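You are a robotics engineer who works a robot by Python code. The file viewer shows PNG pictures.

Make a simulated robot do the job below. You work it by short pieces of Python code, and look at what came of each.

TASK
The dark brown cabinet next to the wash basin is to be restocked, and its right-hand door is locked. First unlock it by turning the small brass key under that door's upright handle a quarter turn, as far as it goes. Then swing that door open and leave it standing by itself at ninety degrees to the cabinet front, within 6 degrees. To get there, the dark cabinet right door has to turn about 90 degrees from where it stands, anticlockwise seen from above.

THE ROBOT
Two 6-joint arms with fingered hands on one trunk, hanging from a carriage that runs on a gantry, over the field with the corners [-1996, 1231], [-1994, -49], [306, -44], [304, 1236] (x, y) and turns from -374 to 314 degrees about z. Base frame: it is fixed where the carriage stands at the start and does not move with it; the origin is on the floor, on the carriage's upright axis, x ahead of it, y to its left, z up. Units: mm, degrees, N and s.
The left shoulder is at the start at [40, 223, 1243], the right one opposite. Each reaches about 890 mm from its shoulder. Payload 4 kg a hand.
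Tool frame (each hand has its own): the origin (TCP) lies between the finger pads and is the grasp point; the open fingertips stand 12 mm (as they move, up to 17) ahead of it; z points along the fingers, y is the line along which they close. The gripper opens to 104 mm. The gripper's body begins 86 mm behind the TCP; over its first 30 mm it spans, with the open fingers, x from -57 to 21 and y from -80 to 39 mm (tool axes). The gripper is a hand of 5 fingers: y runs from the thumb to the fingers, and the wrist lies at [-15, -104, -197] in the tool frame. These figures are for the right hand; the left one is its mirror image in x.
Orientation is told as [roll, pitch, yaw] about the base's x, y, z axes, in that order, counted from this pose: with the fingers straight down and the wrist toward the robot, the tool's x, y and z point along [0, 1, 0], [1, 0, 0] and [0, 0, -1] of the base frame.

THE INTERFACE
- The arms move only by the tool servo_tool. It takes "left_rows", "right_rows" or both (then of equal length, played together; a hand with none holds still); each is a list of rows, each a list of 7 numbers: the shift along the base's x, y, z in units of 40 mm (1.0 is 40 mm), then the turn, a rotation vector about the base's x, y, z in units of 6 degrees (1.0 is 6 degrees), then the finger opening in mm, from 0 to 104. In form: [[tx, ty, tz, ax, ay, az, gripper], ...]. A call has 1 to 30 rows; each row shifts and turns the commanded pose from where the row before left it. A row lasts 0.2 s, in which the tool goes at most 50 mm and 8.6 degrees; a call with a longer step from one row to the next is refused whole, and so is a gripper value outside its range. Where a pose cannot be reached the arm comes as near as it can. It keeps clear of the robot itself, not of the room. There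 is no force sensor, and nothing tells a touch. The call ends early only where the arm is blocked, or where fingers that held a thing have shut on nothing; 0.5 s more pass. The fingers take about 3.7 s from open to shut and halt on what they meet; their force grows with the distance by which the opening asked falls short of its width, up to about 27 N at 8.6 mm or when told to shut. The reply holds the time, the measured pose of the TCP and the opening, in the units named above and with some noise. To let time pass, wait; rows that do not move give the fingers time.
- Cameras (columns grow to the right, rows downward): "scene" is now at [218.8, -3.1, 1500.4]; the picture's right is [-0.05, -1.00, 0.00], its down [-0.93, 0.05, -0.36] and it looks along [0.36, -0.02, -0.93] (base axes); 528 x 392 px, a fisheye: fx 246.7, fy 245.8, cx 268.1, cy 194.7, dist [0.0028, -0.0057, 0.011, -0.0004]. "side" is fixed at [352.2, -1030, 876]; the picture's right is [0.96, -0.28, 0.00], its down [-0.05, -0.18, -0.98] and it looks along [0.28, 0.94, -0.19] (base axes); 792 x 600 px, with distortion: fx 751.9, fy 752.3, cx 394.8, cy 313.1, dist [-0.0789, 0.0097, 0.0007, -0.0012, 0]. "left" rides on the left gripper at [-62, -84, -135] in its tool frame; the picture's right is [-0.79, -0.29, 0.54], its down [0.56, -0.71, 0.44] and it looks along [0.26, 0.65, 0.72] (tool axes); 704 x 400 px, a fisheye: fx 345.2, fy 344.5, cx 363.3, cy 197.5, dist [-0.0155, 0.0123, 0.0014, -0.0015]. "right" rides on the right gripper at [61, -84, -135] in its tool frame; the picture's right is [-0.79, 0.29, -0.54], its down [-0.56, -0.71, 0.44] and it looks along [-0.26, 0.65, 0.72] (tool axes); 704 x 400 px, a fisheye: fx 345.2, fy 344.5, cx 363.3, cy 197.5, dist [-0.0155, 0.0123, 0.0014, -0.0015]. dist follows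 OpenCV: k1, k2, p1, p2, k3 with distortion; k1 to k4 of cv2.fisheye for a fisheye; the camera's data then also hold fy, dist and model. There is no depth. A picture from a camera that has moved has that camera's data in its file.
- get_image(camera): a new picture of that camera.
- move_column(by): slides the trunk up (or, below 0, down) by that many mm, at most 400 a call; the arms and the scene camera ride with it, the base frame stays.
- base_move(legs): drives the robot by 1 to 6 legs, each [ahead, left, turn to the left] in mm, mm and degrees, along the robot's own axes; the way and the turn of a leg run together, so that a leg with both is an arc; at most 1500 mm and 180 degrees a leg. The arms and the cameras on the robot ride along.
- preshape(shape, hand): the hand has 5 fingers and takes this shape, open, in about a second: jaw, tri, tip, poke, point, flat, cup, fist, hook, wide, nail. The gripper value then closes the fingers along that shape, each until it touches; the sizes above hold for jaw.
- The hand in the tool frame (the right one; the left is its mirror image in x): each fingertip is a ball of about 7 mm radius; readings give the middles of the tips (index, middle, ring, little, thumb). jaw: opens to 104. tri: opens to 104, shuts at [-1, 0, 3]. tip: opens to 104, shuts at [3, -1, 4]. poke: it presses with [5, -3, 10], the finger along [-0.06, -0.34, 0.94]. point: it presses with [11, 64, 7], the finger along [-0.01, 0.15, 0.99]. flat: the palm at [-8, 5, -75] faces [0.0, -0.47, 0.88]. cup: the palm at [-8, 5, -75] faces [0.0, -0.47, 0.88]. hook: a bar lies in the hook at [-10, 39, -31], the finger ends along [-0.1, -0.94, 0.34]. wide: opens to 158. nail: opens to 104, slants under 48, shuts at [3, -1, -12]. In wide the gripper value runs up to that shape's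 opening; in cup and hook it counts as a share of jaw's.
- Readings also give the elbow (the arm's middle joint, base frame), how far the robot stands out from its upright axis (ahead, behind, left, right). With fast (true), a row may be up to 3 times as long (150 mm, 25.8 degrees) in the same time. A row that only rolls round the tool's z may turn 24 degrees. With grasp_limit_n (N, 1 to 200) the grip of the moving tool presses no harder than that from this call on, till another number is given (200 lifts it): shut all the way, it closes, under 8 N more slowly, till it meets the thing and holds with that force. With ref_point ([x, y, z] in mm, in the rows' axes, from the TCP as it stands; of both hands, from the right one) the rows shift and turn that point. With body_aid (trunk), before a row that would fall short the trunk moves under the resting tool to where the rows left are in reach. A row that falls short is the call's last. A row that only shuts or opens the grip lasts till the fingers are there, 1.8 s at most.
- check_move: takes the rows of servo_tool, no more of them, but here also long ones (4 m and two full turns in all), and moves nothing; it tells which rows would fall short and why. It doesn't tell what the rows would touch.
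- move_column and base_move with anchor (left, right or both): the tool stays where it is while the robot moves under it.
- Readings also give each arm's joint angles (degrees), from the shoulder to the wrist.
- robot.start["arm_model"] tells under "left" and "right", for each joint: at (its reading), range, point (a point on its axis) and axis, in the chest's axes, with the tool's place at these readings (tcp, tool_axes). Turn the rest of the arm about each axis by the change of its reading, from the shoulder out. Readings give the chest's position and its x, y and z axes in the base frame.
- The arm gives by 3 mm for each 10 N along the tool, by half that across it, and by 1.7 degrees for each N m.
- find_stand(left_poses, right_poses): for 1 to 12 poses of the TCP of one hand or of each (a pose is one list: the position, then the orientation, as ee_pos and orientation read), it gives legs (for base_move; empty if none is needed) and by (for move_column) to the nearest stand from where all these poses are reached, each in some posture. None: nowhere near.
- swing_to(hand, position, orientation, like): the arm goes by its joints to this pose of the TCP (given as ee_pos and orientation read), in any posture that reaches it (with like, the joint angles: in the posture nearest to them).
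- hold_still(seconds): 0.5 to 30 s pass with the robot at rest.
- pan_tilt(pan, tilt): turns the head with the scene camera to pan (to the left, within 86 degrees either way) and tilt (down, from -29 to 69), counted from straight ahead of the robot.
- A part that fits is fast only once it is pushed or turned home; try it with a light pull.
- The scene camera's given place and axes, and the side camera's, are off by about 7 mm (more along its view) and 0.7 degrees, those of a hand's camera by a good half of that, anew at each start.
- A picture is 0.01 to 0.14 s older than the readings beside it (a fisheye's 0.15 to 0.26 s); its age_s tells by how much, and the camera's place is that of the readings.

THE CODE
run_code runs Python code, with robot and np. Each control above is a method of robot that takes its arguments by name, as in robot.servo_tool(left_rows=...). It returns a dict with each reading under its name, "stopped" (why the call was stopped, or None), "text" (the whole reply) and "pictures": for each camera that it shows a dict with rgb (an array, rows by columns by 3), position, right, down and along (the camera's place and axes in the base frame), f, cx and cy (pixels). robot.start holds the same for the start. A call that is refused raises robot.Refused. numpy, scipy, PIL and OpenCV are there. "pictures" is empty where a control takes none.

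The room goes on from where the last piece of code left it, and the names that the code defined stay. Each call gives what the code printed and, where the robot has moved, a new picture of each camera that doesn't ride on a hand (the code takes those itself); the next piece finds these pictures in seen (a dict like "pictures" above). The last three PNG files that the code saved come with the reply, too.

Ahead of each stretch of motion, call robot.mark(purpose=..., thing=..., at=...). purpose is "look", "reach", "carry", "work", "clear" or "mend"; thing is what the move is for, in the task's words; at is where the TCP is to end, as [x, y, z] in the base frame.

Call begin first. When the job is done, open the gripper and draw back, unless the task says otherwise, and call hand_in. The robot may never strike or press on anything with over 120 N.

Request:
begin()

```text
The code runs in /workdir/runs/start0.
clock: 0.0
left_ee_pos: [641.5, 20.6, 770.5]
left_orientation: [0.0, 0.0, 0.4]
left_width: 103.7
left_shape: jaw
left_fingertips: [[-10.6, 58.2, 3.0], [10.5, 58.9, 3.6], [31.1, 59.2, -0.3], [55.4, 55.1, -17.7], [0.0, -58.1, 2.0]]
left_joint angles: [30.5, -14.5, 0.0, 64.6, 162.9, 59.1, -172.5]
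left_elbow: [235.0, 134.1, 967.6]
right_ee_pos: [404.2, -436.4, 832.9]
right_orientation: [0.0, 0.0, 0.0]
right_width: 103.7
right_shape: jaw
right_fingertips: [[11.0, 57.9, 3.1], [-9.7, 59.5, 4.4], [-30.3, 59.4, -0.2], [-55.1, 55.2, -18.5], [-0.4, -59.7, 2.0]]
right_joint angles: [-25.8, 58.3, 0.0, 121.3, 30.2, -50.6, 34.9]
right_elbow: [-12.4, -516.9, 1068.8]
trunk travel left (down, up): [-416.0, 384.0]
robot x, y, heading: [-0.9, 1.1, -0.0]
stands out: [717.0, 94.0, 291.0, 596.0]
chest position: [-0.4, -0.5, 1244.3]
chest axes: [[1.0, 0.0, 0.0], [0.0, 1.0, 0.0], [0.0, 0.0, 1.0]]
head pan, tilt: [-3.0, 68.8]
at 0 s; pictures: scene, side
```

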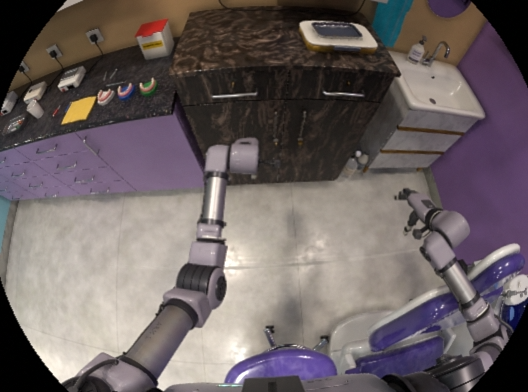

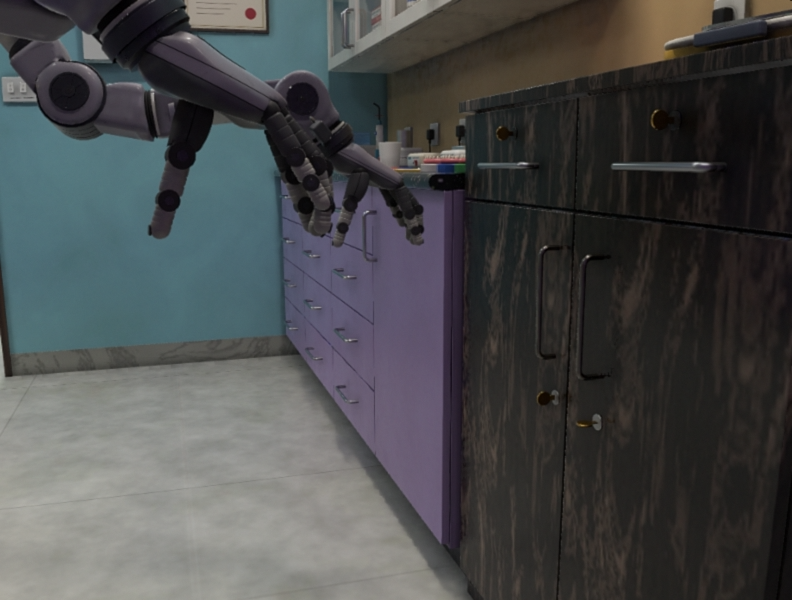

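```python
import cv2, json
from PIL import Image
print(robot.start.keys())
print(robot.start['arm_model'])
P=robot.start['pictures']
for k,v in P.items():
    print(k,{a:b for a,b in v.items() if a!='rgb'})
def crop(p,box,s,name,gain=1.0):
    im=Image.fromarray(p['rgb']).crop(box)
    im=im.resize((im.width*s,im.height*s),Image.BICUBIC)
    a=np.asarray(im).astype(float)
    a=255*(a/255)**(1/gain)
    Image.fromarray(a.astype(np.uint8)).save(name)
crop(P['side'],(510,220,660,460),5,'a.png',1.6)
crop(P['scene'],(160,0,500,220),4,'b.png',1.6)
```

```text
dict_keys(['stopped', 'text', 'clock', 'left_ee_pos', 'left_orientation', 'left_width', 'left_shape', 'left_fingertips', 'left_joint angles', 'left_elbow', 'right_ee_pos', 'right_orientation', 'right_width', 'right_shape', 'right_fingertips', 'right_joint angles', 'right_elbow', 'trunk travel left (down, up)', 'robot x, y, heading', 'stands out', 'chest position', 'chest axes', 'head pan, tilt', 'pictures', 'arm_model'])
{'left': {'at': [30.48, -14.49, 0.0, 64.64, 162.92, 59.07, -172.46], 'range': [[-66.0, 170.0], [-23.0, 147.0], [0.0, 0.0], [2.0, 144.0], [-164.0, 164.0], [-115.0, 115.0], [-172.0, 172.0]], 'point': [[40.0, 152.4, 0.0], [40.0, 223.0, 0.0], [90.7, 197.2, -86.1], [235.1, 136.9, -271.8], [335.1, 119.5, -291.2], [536.6, 34.9, -274.9], [569.7, 35.1, -318.9]], 'axis': [[0.0, -1.0, 0.0], [0.8618, 0.0, 0.5072], [0.0, 0.0, 0.0], [-0.1269, -0.9682, 0.2156], [-0.9891, 0.1072, -0.101], [0.0994, 0.9919, 0.0792], [-0.6016, -0.0035, 0.7988]], 'slides': [False, False, False, False, False, False, False], 'tcp': [641.1, 20.5, -472.2], 'tool_axes': [[-0.0055, 1.0, 0.0002], [1.0, 0.0055, -0.0003], [-0.0003, 0.0002, -1.0]]}, 'right': {'at': [-25.8, 58.27, 0.0, 121.34, 30.23, -50.62, 34.88], 'range': [[-66.0, 170.0], [-23.0,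 147.0], [0.0, 0.0], [2.0, 144.0], [-164.0, 164.0], [-115.0, 115.0], [-172.0, 172.0]], 'point': [[40.0, -152.3, 0.0], [40.0, -223.0, 0.0], [16.3, -310.8, -48.9], [-11.5, -515.7, -176.1], [84.5, -493.9, -207.6], [299.6, -452.4, -212.4], [332.7, -452.3, -256.4]], 'axis': [[0.0, -1.0, 0.0], [-0.9003, 0.0, 0.4352], [0.0, 0.0, 0.0], [0.3702, -0.5259, 0.7657], [0.888, 0.4423, -0.1255], [0.4572, -0.8202, 0.344], [0.6015, 0.0003, -0.7989]], 'slides': [False, False, False, False, False, False, False], 'tcp': [404.0, -437.3, -409.7], 'tool_axes': [[-0.0003, 1.0, 0.0001], [1.0, 0.0003, -0.0004], [-0.0004, 0.0001, -1.0]]}}
scene {'position': array([ 218.8,   -3.1, 1500.4]), 'right': array([-0.053 , -0.9986,  0.    ]), 'down': array([-0.9307,  0.0494, -0.3624]), 'along': array([ 0.3619, -0.0192, -0.932 ]), 'f': 246.7, 'cx': 268.1, 'cy': 194.7, 'fy': 245.8, 'dist': array([ 0.0028, -0.0057,  0.011 , -0.0004]), 'model': 'fisheye', 'age_s': 0.214}
right {'position': array([ 320.9, -374.7,  967.2]), 'right': array([ 0.289 , -0.7885,  0.5429]), 'down': array([-0.7069, -0.5582, -0.4344]), 'along': array([ 0.6457, -0.2583, -0.7186]), 'f': 345.2, 'cx': 363.3, 'cy': 197.5, 'fy': 344.5, 'dist': array([-0.0155,  0.0123,  0.0014, -0.0015]), 'model': 'fisheye', 'age_s': 0.235}
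left {'position': array([558.1, -40.8, 906.8]), 'right': array([-0.284 , -0.7903, -0.5429]), 'down': array([-0.7093,  0.5541, -0.4356]), 'along': array([ 0.6452,  0.2613, -0.7179]), 'f': 345.2, 'cx': 363.3, 'cy': 197.5, 'fy': 344.5, 'dist': array([-0.0155,  0.0123,  0.0014, -0.0015]), 'model': 'fisheye', 'age_s': 0.179}
side {'position': array([  352.2, -1030. ,   876. ]), 'right': array([ 0.9589, -0.2836,  0.    ]), 'down': array([-0.0537, -0.1815, -0.9819]), 'along': array([ 0.2785,  0.9416, -0.1893]), 'f': 751.9, 'cx': 394.8, 'cy': 313.1, 'fy': 752.3, 'dist': array([-0.0789,  0.0097,  0.0007, -0.0012,  0.    ]), 'model': 'radial', 'age_s': 0.098}
at 0 s; pictures: a.png, b.png
```

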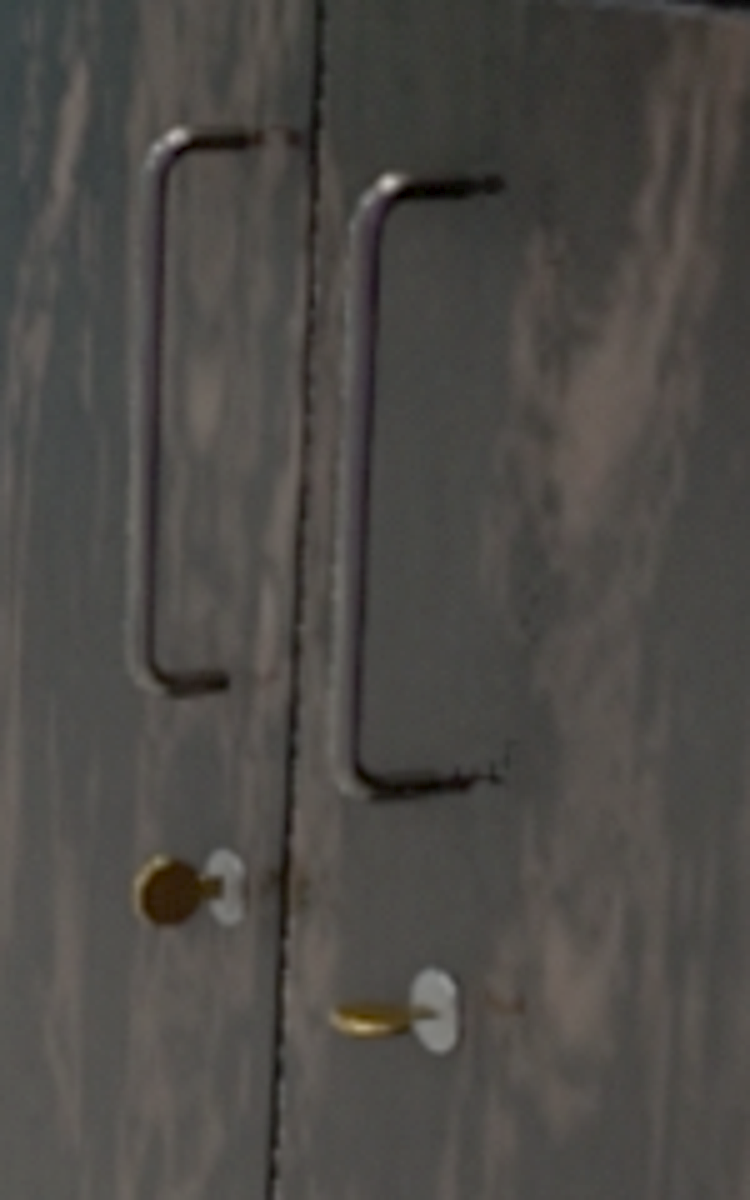

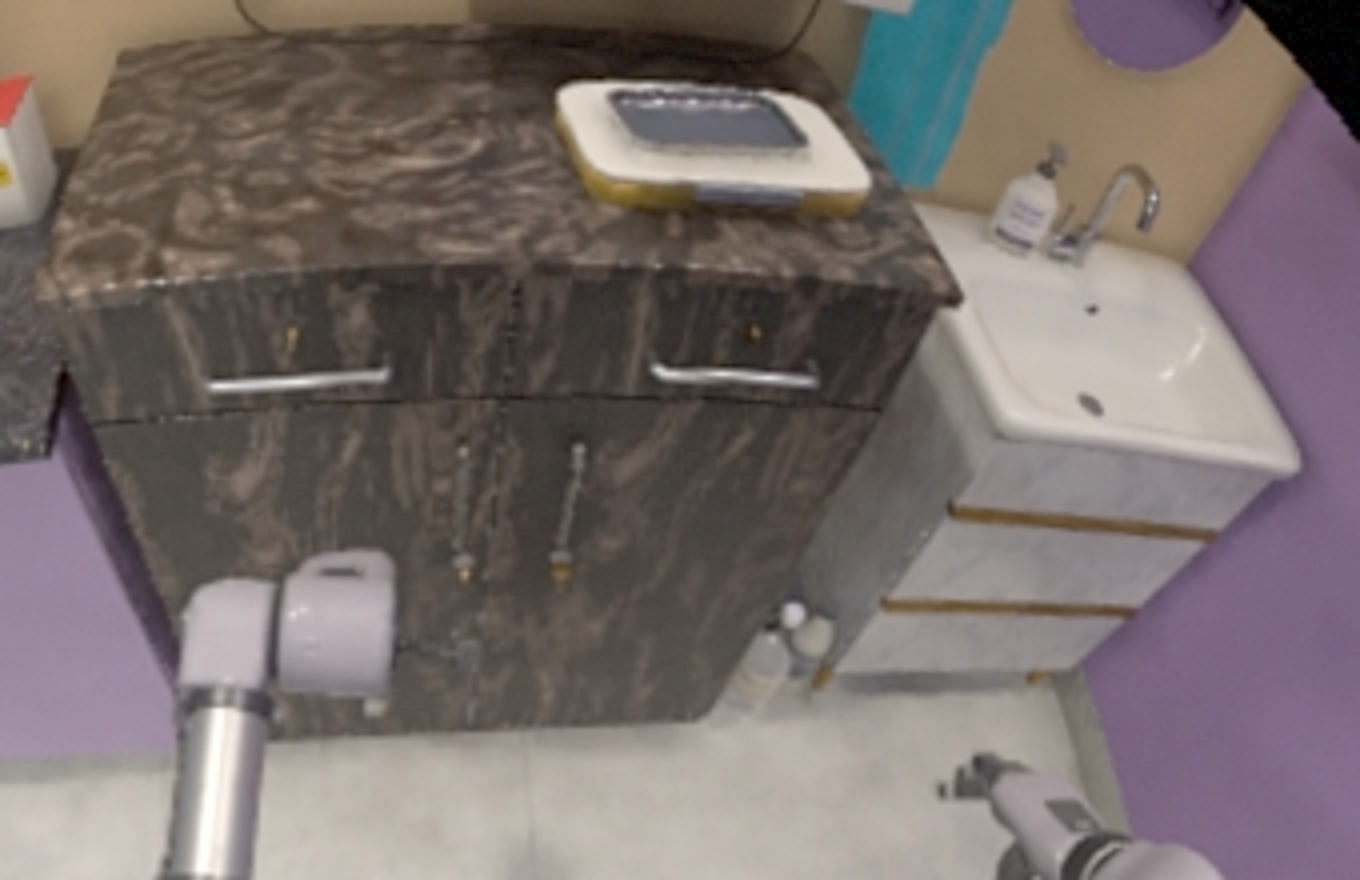

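```python
def Kof(p): return np.array([[p['f'],0,p['cx']],[0,p.get('fy',p['f']),p['cy']],[0,0,1.]])
def Rof(p): return np.array([p['right'],p['down'],p['along']]).T
def ray(p,uv):
    pt=np.array(uv,float).reshape(1,1,2)
    if p['model']=='fisheye': n=cv2.fisheye.undistortPoints(pt,Kof(p),np.array(p['dist'],float))
    else: n=cv2.undistortPoints(pt,Kof(p),np.array(p['dist'],float))
    d=Rof(p)@np.array([*n.ravel(),1.]); return np.array(p['position'],float),d/np.linalg.norm(d)
def proj(p,X):
    X=np.atleast_2d(np.array(X,float)); c=(X-p['position'])@Rof(p)
    if p['model']=='fisheye':
        r=np.hypot(c[:,0],c[:,1]); th=np.arctan2(r,c[:,2]); k=p['dist']
        td=th*(1+k[0]*th**2+k[1]*th**4+k[2]*th**6+k[3]*th**8)
        return np.c_[p['f']*td*c[:,0]/r+p['cx'],p['fy']*td*c[:,1]/r+p['cy']]
    uv,_=cv2.projectPoints(c.reshape(-1,1,3),np.zeros(3),np.zeros(3),Kof(p),np.array(p['dist'],float))
    return uv.reshape(-1,2)
def tri(*rs):
    A=np.zeros((3,3));b=np.zeros(3)
    for o,d in rs:
        M=np.eye(3)-np.outer(d,d);A+=M;b+=M@o
    X=np.linalg.solve(A,b)
    return X.round(1),[round(float(np.linalg.norm(np.cross(X-o,d))),1) for o,d in rs]
def onplane(r,ax,val):
    o,d=r; return (o+d*(val-o[ax])/d[ax]).round(1)
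S=lambda u,v:ray(P['side'],(510+(u+.5)/5-.5,220+(v+.5)/5-.5))
C=lambda u,v:ray(P['scene'],(160+(u+.5)/4-.5,(v+.5)/4-.5))
print('key R',tri(S(372,1020),C(561,572)))
print('key L',tri(S(168,890),C(465,575)))
print('rose R',tri(S(435,1011),C(562,557)))
print('rose L',tri(S(226,887),C(464,561)))
print('handle R top',tri(S(378,192),C(579,450)))
print('handle L top',tri(S(168,145),C(464,452)))
s=lambda u,v:ray(P['side'],(u,v))
print('drawer key R',tri(s(659,119),C(755,331)))
print('drawer key L',tri(s(502,133),C(292,337)))
print('gap cross',tri(s(575,211),C(505,398)))
print('left top door',tri(s(467,199),C(98,426)))
for uv in [(700,718),(270,740),(470,728)]: print('floor',onplane(C(*uv),2,0))
crop(P['left'],(0,0,704,400),2,'a.png',1.4)
crop(P['right'],(0,0,704,400),2,'b.png',1.4)
crop(P['scene'],(0,0,528,392),3,'c.png',1.2)
```

```text
key R (array([ 856.6, -188.2,  537.7]), [9.1, 9.1])
key L (array([854.8, -74.8, 540.5]), [8.9, 8.9])
rose R (array([ 875.2, -191.1,  539.9]), [8.0, 8.0])
rose L (array([874.4, -74.9, 539.9]), [8.4, 8.4])
handle R top (array([ 853.4, -181.2,  759.8]), [6.2, 6.2])
handle L top (array([852.7, -67.5, 760.7]), [5.8, 5.8])
drawer key R (array([ 855.2, -321.3,  926.4]), [5.3, 5.3])
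drawer key L (array([851.9,  80.4, 927.7]), [6.0, 6.0])
gap cross (array([ 876.9, -107.6,  814.3]), [7.9, 7.9])
left top door (array([875.2, 284.3, 816.3]), [6.9, 6.9])
floor [ 892.3 -496.5    0. ]
floor [888.5 236.2   0. ]
floor [892.  -99.1   0. ]
at 0 s; pictures: a.png, b.png, c.png
```

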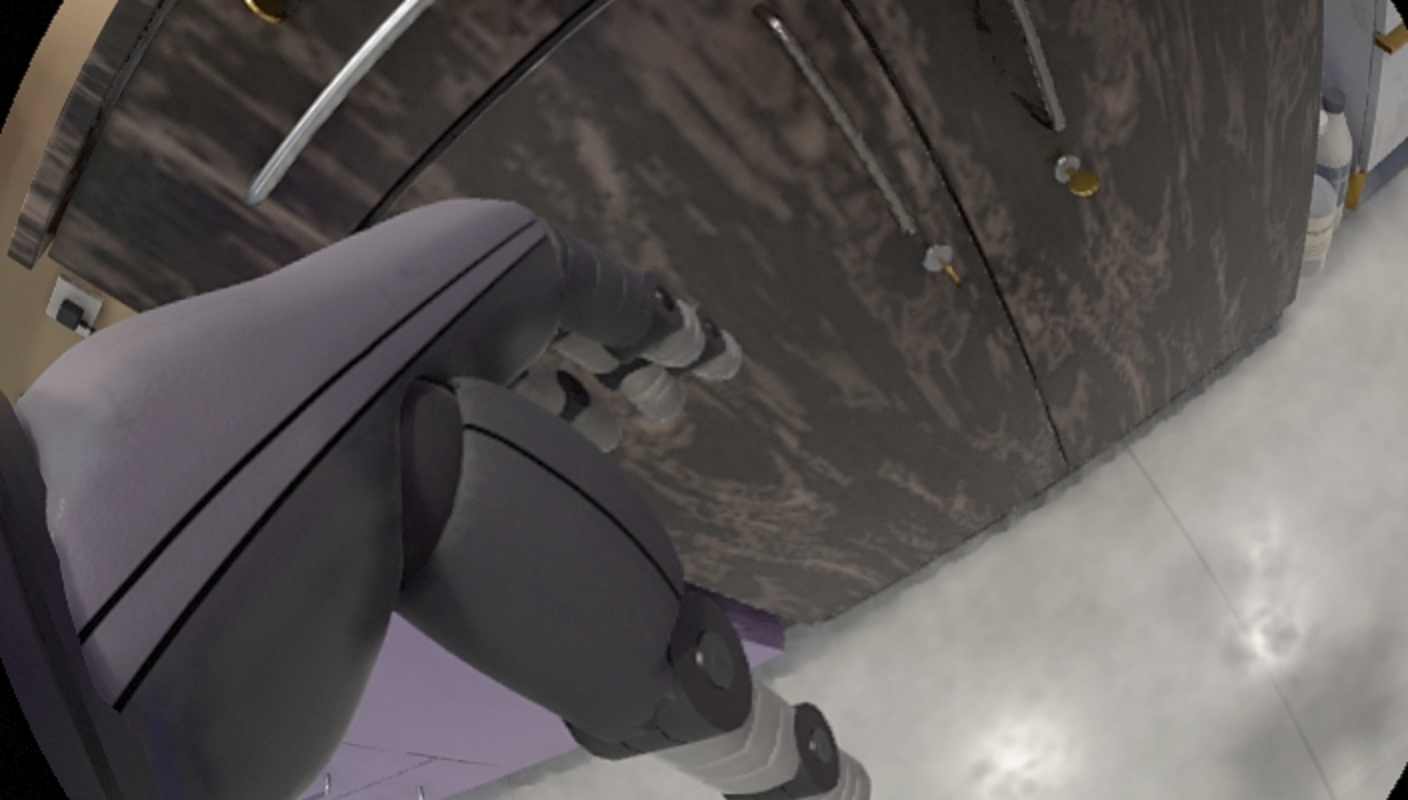

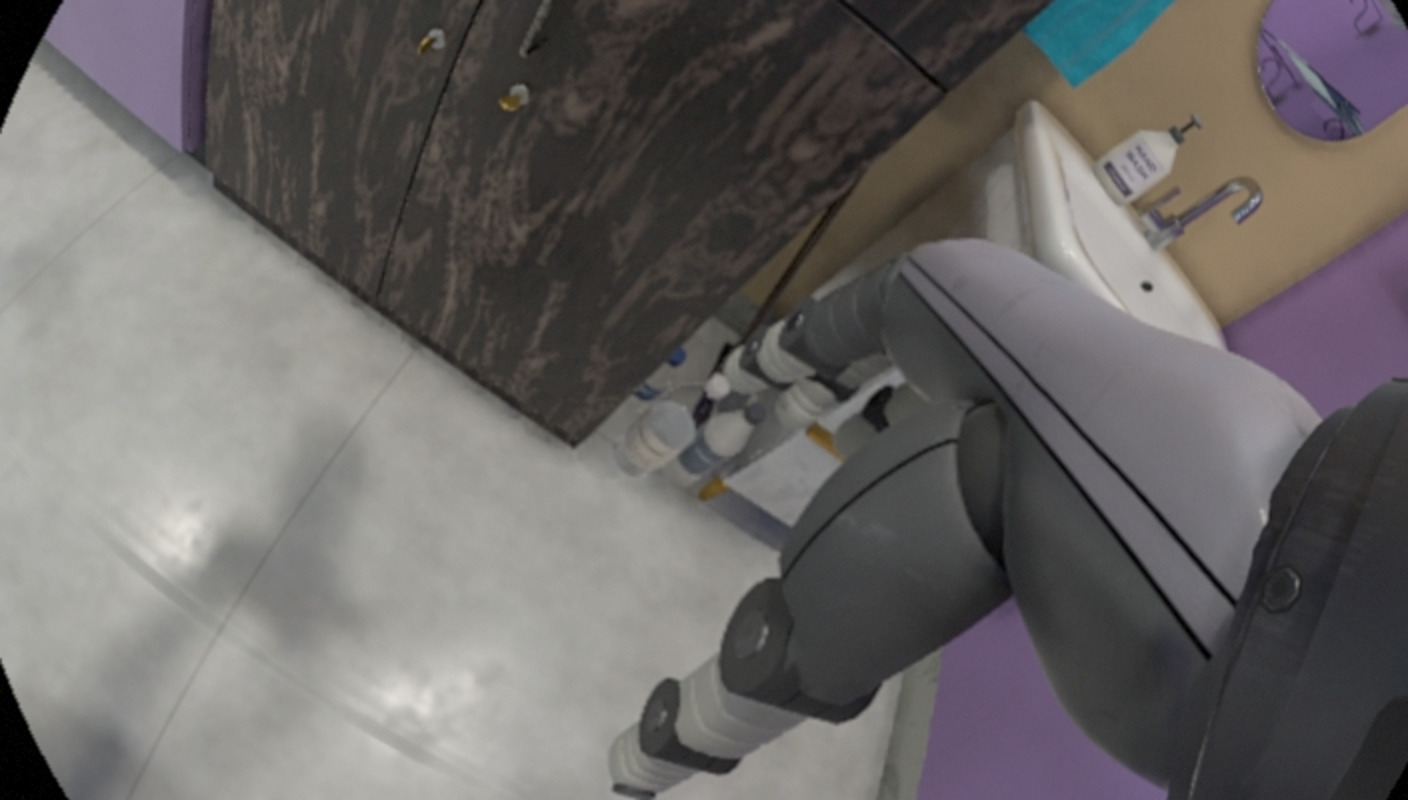

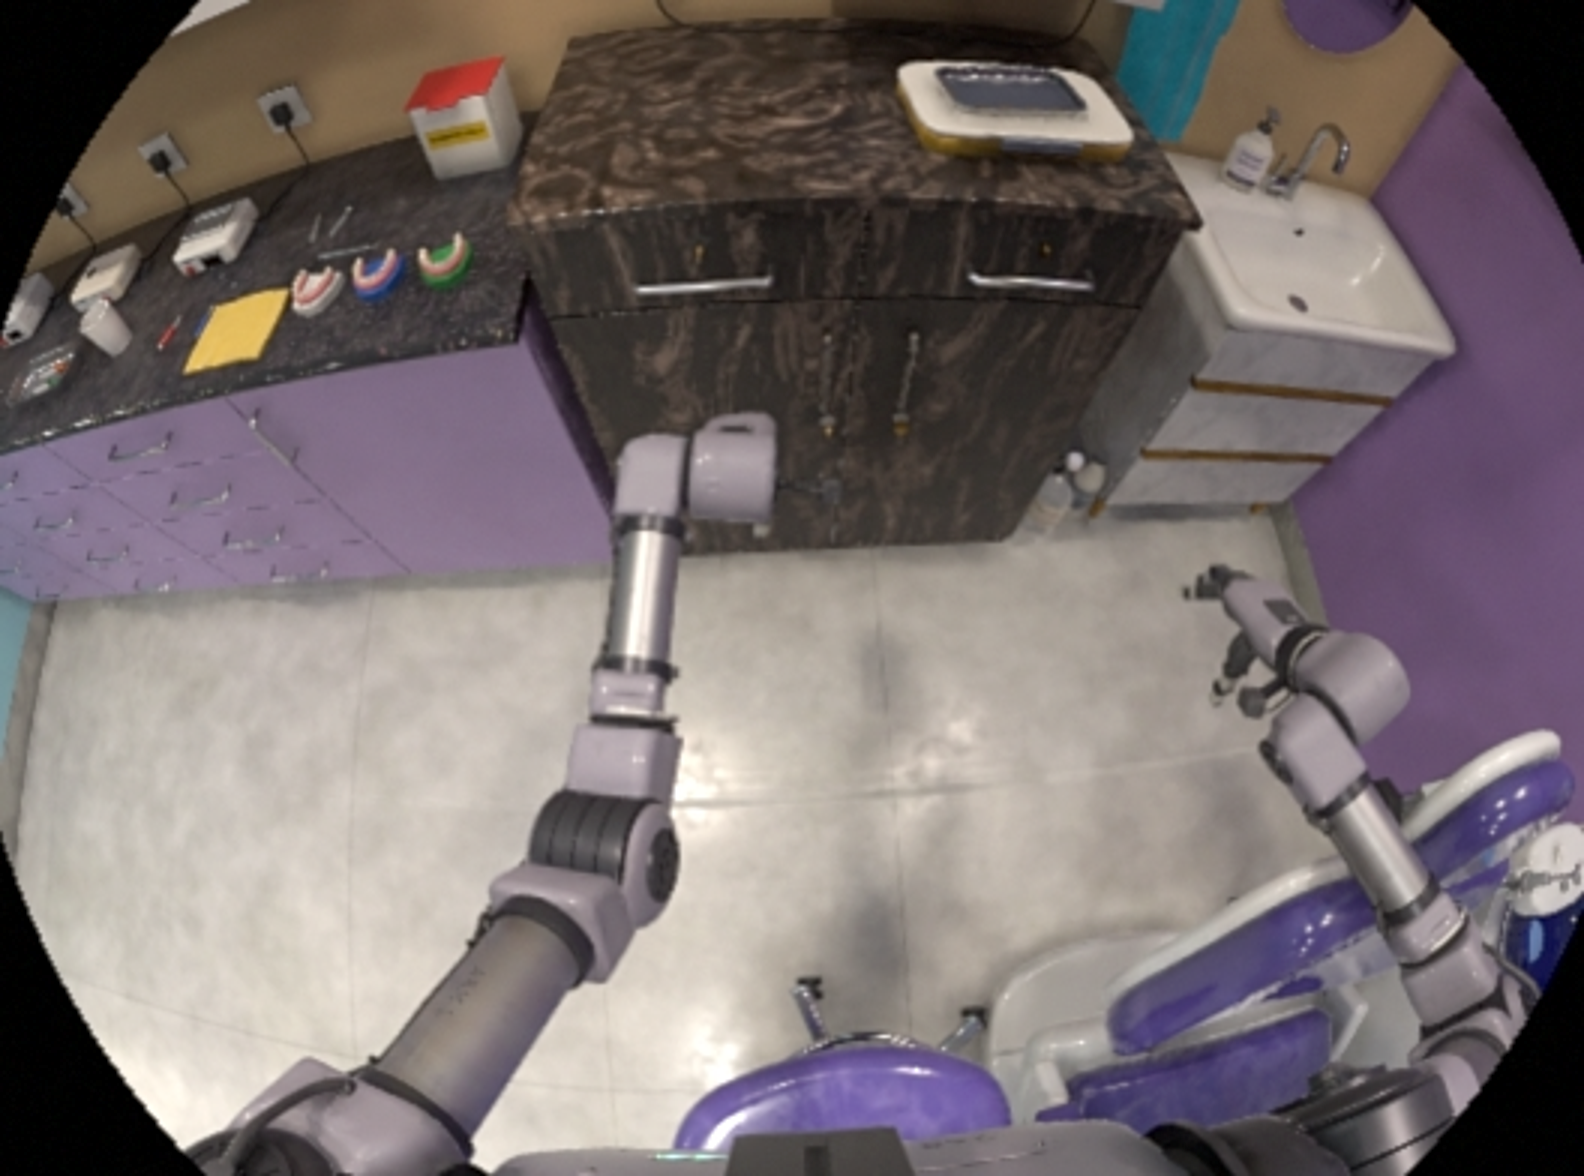

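```python
crop(P['left'],(360,0,600,160),6,'a.png',1.6)
crop(P['right'],(90,0,490,240),4,'b.png',1.6)
crop(P['side'],(440,20,792,600),2,'c.png',1.6)
```

```text
at 0 s; pictures: a.png, b.png, c.png
```

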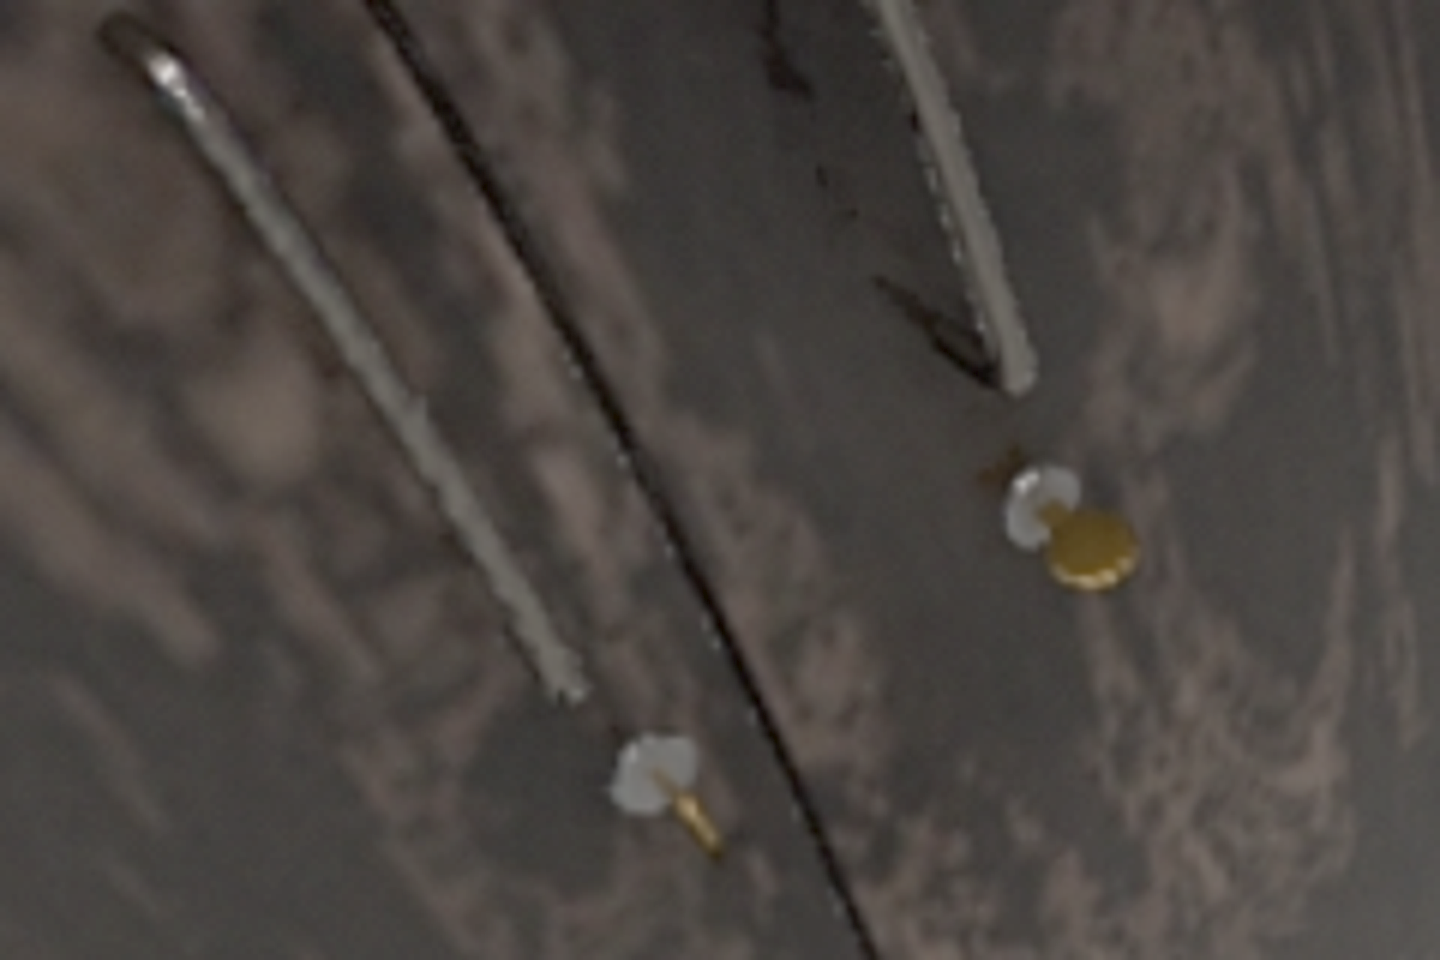

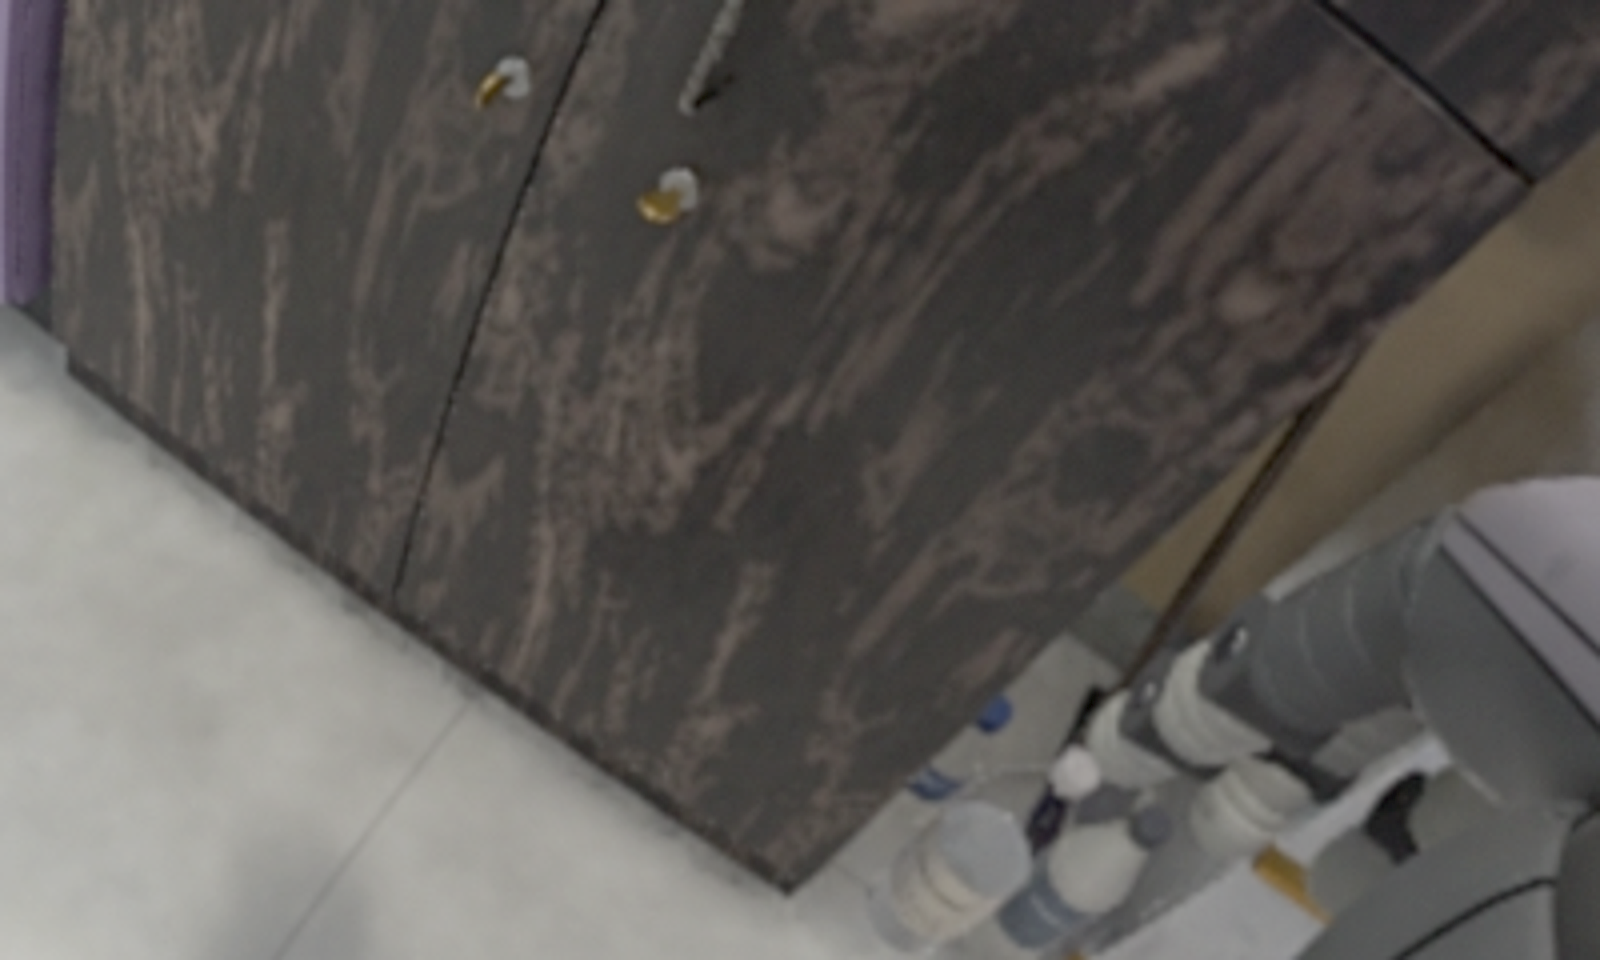

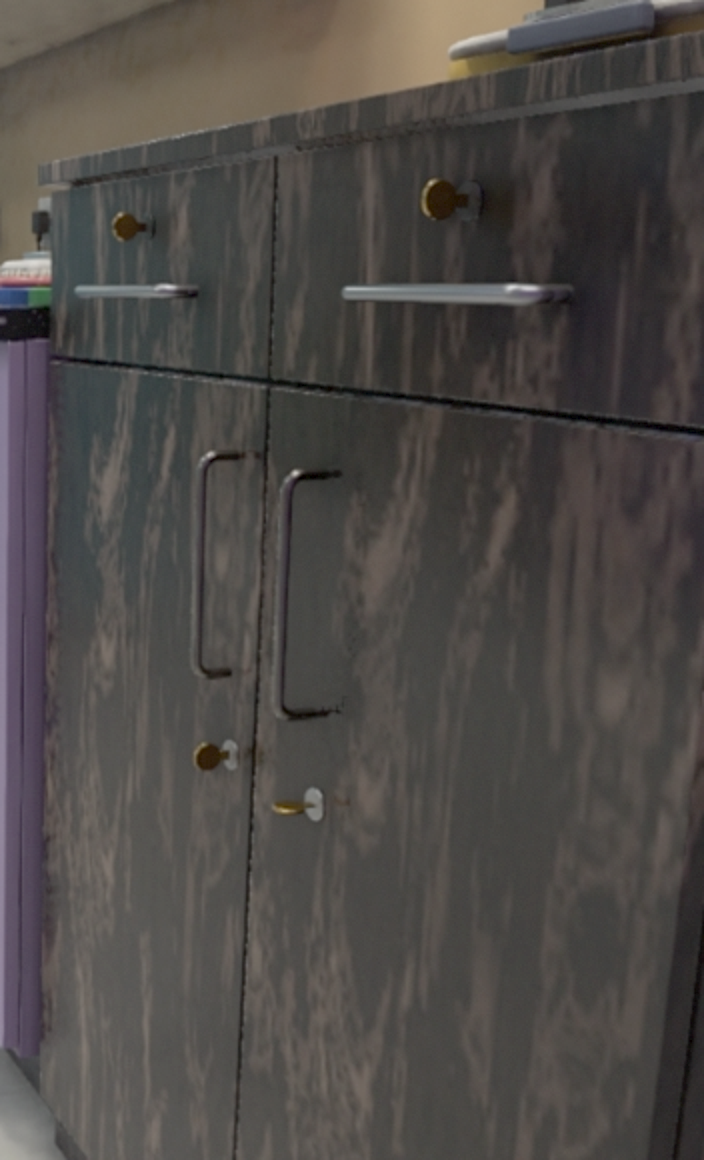

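```python
from scipy.optimize import least_squares
from scipy.spatial.transform import Rotation as Rot
def px(x0,y0,s): return lambda u,v:(x0+(u+.5)/s-.5,y0+(v+.5)/s-.5)
s5=px(510,220,5); c4=px(160,0,4); l6=px(360,0,6); r4=px(90,0,4); s2=px(440,20,2); h2=px(0,0,2)
obs={
'keyR':{'side':s5(372,1020),'scene':c4(561,572),'left':l6(1093,549),'right':r4(659,205)},
'keyL':{'side':s5(168,890),'scene':c4(465,575),'left':l6(699,824),'right':r4(489,90)},
'roseR':{'side':s5(433,1012),'left':l6(1044,508),'right':r4(679,189)},
'roseL':{'side':s5(225,887),'left':l6(655,775),'right':r4(512,78)},
'hRt':{'side':s5(378,196),'scene':c4(579,450)},
'hLt':{'side':s5(167,149),'scene':c4(464,452),'left':l6(162,66)},
'hRb':{'side':s5(357,780),'left':l6(1015,378),'right':r4(690,103)},
'hLb':{'side':s5(152,678),'left':l6(567,686)},
'dkR':{'side':s2(438,200),'scene':c4(755,331)},
'dkL':{'side':s2(124,227),'scene':c4(292,337)},
'cross':{'side':s2(269,382),'scene':c4(505,398)},
'TL':{'side':s2(51,359),'scene':c4(96,426)},
'TR':{'scene':c4(881,410),'right':r4(1534,183)},
'gapB':{'left':h2(1068,470),'right':r4(395,600)},
'BR':{'left':h2(1296,298),'right':r4(790,878)},
'floorR':{'left':h2(1278,320),'right':r4(790,895),'scene':c4(698,720)},
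'floorL':{'right':r4(68,373),'side':s2(56,1145)},
}
cams=['side','scene','left','right']
def adj(p,d):
    q=dict(p); R=Rof(p); R2=R@Rot.from_rotvec(np.radians(d[3:])).as_matrix()
    q['position']=p['position']+R@d[:3]; q['right'],q['down'],q['along']=R2.T; return q
names=list(obs)
X0=np.array([tri(*[ray(P[c],uv) for c,uv in obs[n].items()])[0] for n in names])
def res(z):
    D=z[:24].reshape(4,6); X=z[24:].reshape(-1,3); r=[]
    Q={c:adj(P[c],D[i]) for i,c in enumerate(cams)}
    for n,x in zip(names,X):
        for c,uv in obs[n].items(): r+=list((proj(Q[c],x)[0]-uv)/0.6)
        if n.startswith('floor'): r.append(x[2]/2)
    for i,c in enumerate(cams):
        k=1 if i<2 else .6
        r+=list(D[i,:3]/(np.array([4,4,6])*k))+list(D[i,3:]/(.45*k))
    return np.array(r)
sol=least_squares(res,np.r_[np.zeros(24),X0.ravel()],loss='soft_l1')
D=sol.x[:24].reshape(4,6);print(D.round(2),sol.cost)
X=dict(zip(names,sol.x[24:].reshape(-1,3)))
for n in names: print(n,X[n].round(1),{c:(proj(adj(P[c],D[cams.index(c)]),X[n])[0]-uv).round(1).tolist() for c,uv in obs[n].items()})
```

```text
[[-3.62  2.73 -4.94 -0.08  0.13  0.15]
 [ 1.05 -0.98  1.77  0.49  0.42  0.12]
 [ 0.43  0.59 12.46 -0.17 -0.13 -0.05]
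 [ 0.82 -1.52 -5.37  0.16 -0.03 -0.13]] 20.478061969937073
keyR [ 859.  -198.3  540.1] {'side': [-0.1, 0.0], 'scene': [0.5, -0.5], 'left': [-0.1, 0.1], 'right': [0.1, 0.0]}
keyL [857.8 -84.2 542. ] {'side': [-0.2, 0.2], 'scene': [0.3, -0.4], 'left': [-0.0, 0.2], 'right': [0.3, -0.3]}
roseR [ 877.6 -198.3  540.3] {'side': [-0.1, -0.0], 'left': [-0.1, -0.2], 'right': [-0.1, 0.3]}
roseL [877.3 -83.8 541.2] {'side': [0.1, 0.0], 'left': [0.2, 0.2], 'right': [-0.0, -0.4]}
hRt [ 855.5 -187.8  759.2] {'side': [0.1, -0.1], 'scene': [-0.1, 0.3]}
hLt [855.3 -73.3 760.8] {'side': [0.3, -1.0], 'scene': [-0.3, 0.2], 'left': [0.2, 0.3]}
hRb [ 855.8 -189.6  603.5] {'side': [-0.2, 0.5], 'left': [-0.1, -0.7], 'right': [-0.3, -0.1]}
hLb [855.4 -73.7 603.8] {'side': [-0.2, 0.2], 'left': [-0.1, -0.2]}
dkR [ 856.6 -326.3  926.4] {'side': [0.1, -0.1], 'scene': [-0.2, 0.5]}
dkL [854.3  74.5 927.5] {'side': [-0.0, 0.0], 'scene': [0.0, -0.1]}
cross [ 879.2 -114.   816. ] {'side': [-0.1, 0.1], 'scene': [0.1, -0.6]}
TL [876.4 279.1 816. ] {'side': [0.1, -0.0], 'scene': [-0.0, 0.1]}
TR [ 876.1 -504.8  814.8] {'scene': [0.0, -0.0], 'right': [-0.0, -0.0]}
gapB [ 883.8 -114.4   61.8] {'left': [0.0, 0.2], 'right': [0.3, -0.1]}
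BR [ 866.3 -494.5   96.1] {'left': [0.1, 1.4], 'right': [2.2, -0.4]}
floorR [ 9.023e+02 -5.076e+02  2.000e-01] {'left': [-0.2, -1.7], 'right': [-0.9, 0.7], 'scene': [-0.1, 0.1]}
floorL [9.008e+02 2.857e+02 1.000e-01] {'right': [-0.5, 0.4], 'side': [0.3, -0.1]}
at 0 s; pictures: none, as the robot has not moved
```

```python
c3=px(0,0,3); Sc=adj(P['scene'],D[1])
for n,uv,zs in [('caster1',(808,987),[30]),('caster2',(975,1017),[30]),('seat front',(860,1047),[450,550,700,850]),('seat L',(678,1140),[450,550,700,850]),('seat R',(1008,1115),[450,550,700,850]),('chair base',(990,1030),[0,100]),('chair a',(1110,1010),[500,700,900]),('chair b',(1280,870),[500,700,900]),('chair c',(1540,735),[500,700,900]),('wall floor',(1275,510),[0]),('wall floor2',(1310,610),[0]),('basin corner',(1452,350),[800,850]),('basin L',(1228,322),[800,850]),('basin foot',(1095,513),[0]),('bottle',(1040,535),[0])]:
    print(n,[onplane(ray(Sc,c3(*uv)),2,z).tolist() for z in zs])
AM=robot.start['arm_model']
def fk(side,q,full=False):
    m=AM[side]; T=np.eye(4); pts=[]
    for i in range(7):
        p=np.array(m['point'][i]); pts.append(T[:3,:3]@p+T[:3,3])
        a=np.array(m['axis'][i])
        if np.linalg.norm(a)<.1: continue
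        R=Rot.from_rotvec(a/np.linalg.norm(a)*np.radians(q[i]-m['at'][i])).as_matrix()
        Ti=np.eye(4);Ti[:3,:3]=R;Ti[:3,3]=p-R@p;T=T@Ti
    pos=T[:3,:3]@np.array(m['tcp'])+T[:3,3]; R=T[:3,:3]@np.array(m['tool_axes']).T
    return (pos,R,np.array(pts)) if full else (pos,R)
idx=[0,1,3,4,5,6]
def ik(side,pos,R,chest,head,q0):
    Rc=Rot.from_euler('z',head,degrees=True).as_matrix()
    pl=Rc.T@(np.array(pos)-chest); Rl=Rc.T@R
    rg=np.array(AM[side]['range'])[idx]
    def f(z):
        q=np.zeros(7);q[idx]=z;p,Rr=fk(side,q)
        return np.r_[p-pl,300*Rot.from_matrix(Rr@Rl.T).as_rotvec()]
    s=least_squares(f,np.clip(np.array(q0,float)[idx],rg[:,0]+.01,rg[:,1]-.01),bounds=(rg[:,0],rg[:,1]),max_nfev=60)
    q=np.zeros(7);q[idx]=s.x
    return q,np.linalg.norm(s.fun)
R0=np.array([[0,1,0],[1,0,0],[0,0,-1.]]).T
def Rori(o): return Rot.from_euler('xyz',o,degrees=True).as_matrix()@R0
def oriR(R): return Rot.from_matrix(R@R0.T).as_euler('xyz',degrees=True)
def Ryz(y,z):
    y=np.array(y,float);z=np.array(z,float);return np.array([np.cross(y,z),y,z]).T
def rx(a): return Rot.from_euler('x',a,degrees=True).as_matrix()
def ry(a): return Rot.from_euler('y',a,degrees=True).as_matrix()
def rz(a): return Rot.from_euler('z',a,degrees=True).as_matrix()
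Rk=Ryz([0,0,1],[1,0,0])
def allik(side,pos,R,chest,head):
    out=[]
    for w in [(0,50,0),(0,-50,0),(120,50,120),(-120,50,-120),(120,-50,-120),(-120,-50,120),(120,50,-120),(-120,50,120)]:
        q,e=ik(side,pos,R,chest,head,[20,20,0,70,*w])
        if e<1 and not any(np.abs(q-o).max()<3 for o in out): out.append(q)
    return out
np.set_printoptions(suppress=True,linewidth=160)
ch=np.array([250,0,920.])
for a in range(-90,271,45):
    print(a,[q.round(0).tolist() for q in allik('right',[855,-198,540],rx(a)@Rk,ch,0)])
```

```text
caster1 [[-25.3, -4.0, 30.0]]
caster2 [[-120.9, -324.3, 30.0]]
seat front [[-49.2, -70.0, 450.0], [-23.5, -63.7, 550.0], [15.0, -54.3, 700.0], [53.6, -44.9, 850.0]]
seat L [[-185.8, 190.4, 450.0], [-147.1, 171.9, 550.0], [-89.0, 144.0, 700.0], [-31.0, 116.2, 850.0]]
seat R [[-184.8, -273.6, 450.0], [-146.2, -247.9, 550.0], [-88.2, -209.4, 700.0], [-30.3, -170.9, 850.0]]
chair base [[-160.7, -360.1, 0.0], [-135.3, -336.3, 100.0]]
chair a [[-36.6, -415.6, 500.0], [14.8, -333.2, 700.0], [66.2, -250.9, 900.0]]
chair b [[111.4, -725.5, 500.0], [133.2, -581.1, 700.0], [155.0, -436.8, 900.0]]
chair c [[208.0, -1499.7, 500.0], [210.5, -1200.4, 700.0], [212.9, -901.0, 900.0]]
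wall floor [[963.8, -1315.3, 0.0]]
wall floor2 [[676.0, -1336.5, 0.0]]
basin corner [[888.8, -1208.1, 800.0], [841.0, -1122.0, 850.0]]
basin L [[877.0, -661.9, 800.0], [830.0, -614.9, 850.0]]
basin foot [[965.4, -756.2, 0.0]]
bottle [[912.1, -600.9, 0.0]]
-90 [[5.0, 8.0, 0.0, 74.0, -69.0, 41.0, -17.0], [3.0, 11.0, 0.0, 98.0, 86.0, -37.0, -161.0]]
-45 [[8.0, 1.0, 0.0, 61.0, -32.0, 54.0, -18.0]]
0 [[11.0, -8.0, 0.0, 55.0, -4.0, 61.0, -5.0]]
45 [[9.0, -16.0, 0.0, 66.0, 25.0, 52.0, 7.0], [10.0, -4.0, 0.0, 54.0, -152.0, -59.0, -161.0]]
90 [[4.0, -19.0, 0.0, 89.0, 75.0, 37.0, -5.0], [7.0, -12.0, 0.0, 65.0, -121.0, -45.0, -155.0]]
135 [[4.0, -11.0, 0.0, 102.0, 137.0, 47.0, -17.0], [5.0, -21.0, 0.0, 81.0, -72.0, -37.0, -172.0]]
180 []
225 [[5.0, 13.0, 0.0, 89.0, -126.0, 40.0, 5.0], [4.0, -3.0, 0.0, 106.0, 30.0, -53.0, -163.0]]
270 [[5.0, 8.0, 0.0, 74.0, -69.0, 41.0, -17.0], [3.0, 11.0, 0.0, 98.0, 86.0, -37.0, -161.0]]
at 0 s; pictures: none, as the robot has not moved
```

```python
H=np.array([885.,-508,0]); Hb=np.array([855.,-188,685]); Rh=rx(90)@Rk
def seq():
    L=[('pre',[760,-198,540],Rk),('key',[857,-198,540],Rk)]
    L+=[(f'k{a}',[857,-198,540],rx(a)@Rk) for a in (-50,-100,-50,0,50,100)]
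    L+=[('back',[800,-195,560],Rh),('up',[800,-188,685],Rh)]
    L+=[(f'd{a}',H+rz(a)@(Hb-H),rz(a)@Rh) for a in (0,15,30,45,60,75,92)]
    L+=[('out',H+rz(90)@(Hb-H-[70,0,0]),rz(90)@Rh)]
    return L
def run(ch,hd,pr=True):
    q=[11,-8,0,55,-4,61,-5]
    for n,p,R in seq():
        q,e=ik('right',p,R,np.array(ch,float),hd,q)
        el=rz(hd)@fk('right',q,True)[2][3]+ch
        if pr: print(n,q.round(0),round(e,1),el.round(0))
for ch,hd in [([250,60,930],0),([280,80,930],0),([280,60,920],-10)]:
    print(ch,hd);run(ch,hd)
```

```text
[250, 60, 930] 0
pre [-5. -2.  0. 72. -1. 60. -1.] 0.0 [ 290. -154.  585.]
key [13. -1.  0. 50. -1. 64. -1.] 0.0 [ 397. -155.  601.]
k-50 [ 10.   8.   0.  56. -30.  57. -18.] 0.0 [ 379. -211.  600.]
k-100 [  6.  16.   0.  72. -69.  42. -19.] 0.0 [ 353. -258.  604.]
k-50 [ 10.   8.   0.  56. -30.  57. -18.] 0.0 [ 379. -211.  600.]
k0 [13. -1.  0. 50. -1. 64. -1.] 0.0 [ 397. -155.  601.]
k50 [  9. -10.   0.  68.  33.  48.  10.] 0.0 [ 372. -105.  599.]
k100 [  4.  -8.   0.  94. 101.  38. -12.] 0.0 [ 342. -115.  592.]
back [ -6. -12.   0. 105.  90.  35. -14.] 0.0 [284. -93. 592.]
up [ -5. -13.   0. 124. 116.  40. -48.] 0.0 [290. -88. 593.]
d0 [  4. -10.   0. 114. 115.  42. -45.] 0.0 [ 345. -101.  595.]
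d15 [-11.  12.   0. 130. 142.  41. -46.] 0.0 [ 255. -236.  594.]
d30 [-29.  50.   0. 139. 139.  43.  -9.] 0.0 [ 210. -426.  720.]
d45 [-64.  96.   0. 134. 106.  72.  46.] 20.6 [ 334. -505.  918.]
d60 [-66.  84.   0. 108.  65.  65.  84.] 54.3 [ 269. -505.  888.]
d75 [-61.  82.   0.  80.  38.  79. 116.] 29.1 [ 263. -504.  881.]
d92 [-66.  90.   0.  60.  33.  97. 126.] 46.0 [ 301. -507.  902.]
out [-66.  89.   0.  53.  35.  99. 129.] 75.9 [ 295. -507.  899.]
[280, 80, 930] 0
pre [-10.   1.   0.  76.   1.  60.   0.] 0.0 [ 292. -149.  586.]
key [ 7.  1.  0. 58.  0. 62.  0.] 0.0 [ 393. -148.  592.]
k-50 [  5.  11.   0.  62. -28.  57. -17.] 0.0 [ 378. -206.  595.]
k-100 [  1.  19.   0.  76. -65.  41. -20.] 0.0 [ 353. -258.  606.]
k-50 [  5.  11.   0.  62. -28.  57. -17.] 0.0 [ 378. -206.  595.]
k0 [ 7.  1.  0. 58.  0. 62.  0.] 0.0 [ 393. -148.  592.]
k50 [ 3. -8.  0. 76. 35. 46. 10.] 0.0 [369. -96. 591.]
k100 [ -2.  -5.   0. 100. 106.  38. -13.] 0.0 [ 341. -113.  587.]
back [-11.  -9.   0. 110.  94.  35. -15.] 0.0 [284. -92. 590.]
up [-10.  -8.   0. 129. 120.  42. -47.] 0.0 [292. -97. 589.]
d0 [ -0.  -6.   0. 120. 120.  43. -46.] 0.0 [ 348. -105.  588.]
d15 [-16.  20.   0. 135. 141.  44. -39.] 0.0 [ 258. -258.  610.]
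d30 [-38.  61.   0. 142. 130.  50.   6.] 0.0 [ 240. -443.  778.]
d45 [-66.  88.   0. 132.  97.  69.  49.] 38.1 [ 321. -487.  897.]
d60 [-66.  79.   0. 103.  57.  68.  90.] 63.3 [ 272. -481.  875.]
d75 [-66.  82.   0.  75.  39.  86. 115.] 31.2 [ 290. -484.  884.]
d92 [-66.  87.   0.  56.  31. 101. 127.] 49.5 [ 315. -487.  895.]
out [-66.  86.   0.  50.  33. 102. 130.] 81.8 [ 310. -486.  893.]
[280, 60, 920] -10
pre [ -4.  -8.   0.  70. -15.  61.   8.] 0.0 [ 297. -122.  578.]
key [ 14.  -8.   0.  49. -12.  64.   4.] 0.0 [ 400. -137.  597.]
k-50 [ 13.   1.   0.  55. -43.  60. -12.] 0.0 [ 383. -190.  591.]
k-100 [ 10.   8.   0.  71. -82.  49. -15.] 0.0 [ 358. -227.  589.]
k-50 [ 13.   1.   0.  55. -43.  60. -12.] 0.0 [ 383. -190.  591.]
k0 [ 14.  -8.   0.  49. -12.  64.   4.] 0.0 [ 400. -137.  597.]
k50 [  9. -18.   0.  66.  18.  46.  17.] 0.0 [379. -75. 602.]
k100 [  2. -19.   0.  94.  97.  28. -17.] 0.0 [343. -66. 595.]
back [ -8. -23.   0. 105.  82.  22. -16.] 0.6 [291. -32. 602.]
up [ -7. -23.   0. 123. 126.  26. -63.] 7.9 [293. -32. 602.]
d0 [  2. -23.   0. 114. 118.  29. -57.] 3.0 [346. -42. 605.]
d15 [-10.  -0.   0. 128. 155.  30. -69.] 0.0 [ 251. -161.  576.]
d30 [-21.  38.   0. 136. 159.  29. -35.] 0.0 [ 177. -365.  657.]
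d45 [-49.  86.   0. 138. 108.  47.  40.] 0.0 [ 223. -505.  881.]
d60 [-52.  79.   0. 113.  52.  47.  93.] 32.4 [ 191. -494.  857.]
d75 [-47.  80.   0.  86.  23.  67. 126.] 6.2 [ 199. -496.  857.]
d92 [-66. 100.   0.  66.  35.  94. 125.] 55.5 [ 290. -512.  917.]
out [-66.  99.   0.  60.  36.  96. 128.] 83.9 [ 282. -512.  914.]
at 0 s; pictures: none, as the robot has not moved
```

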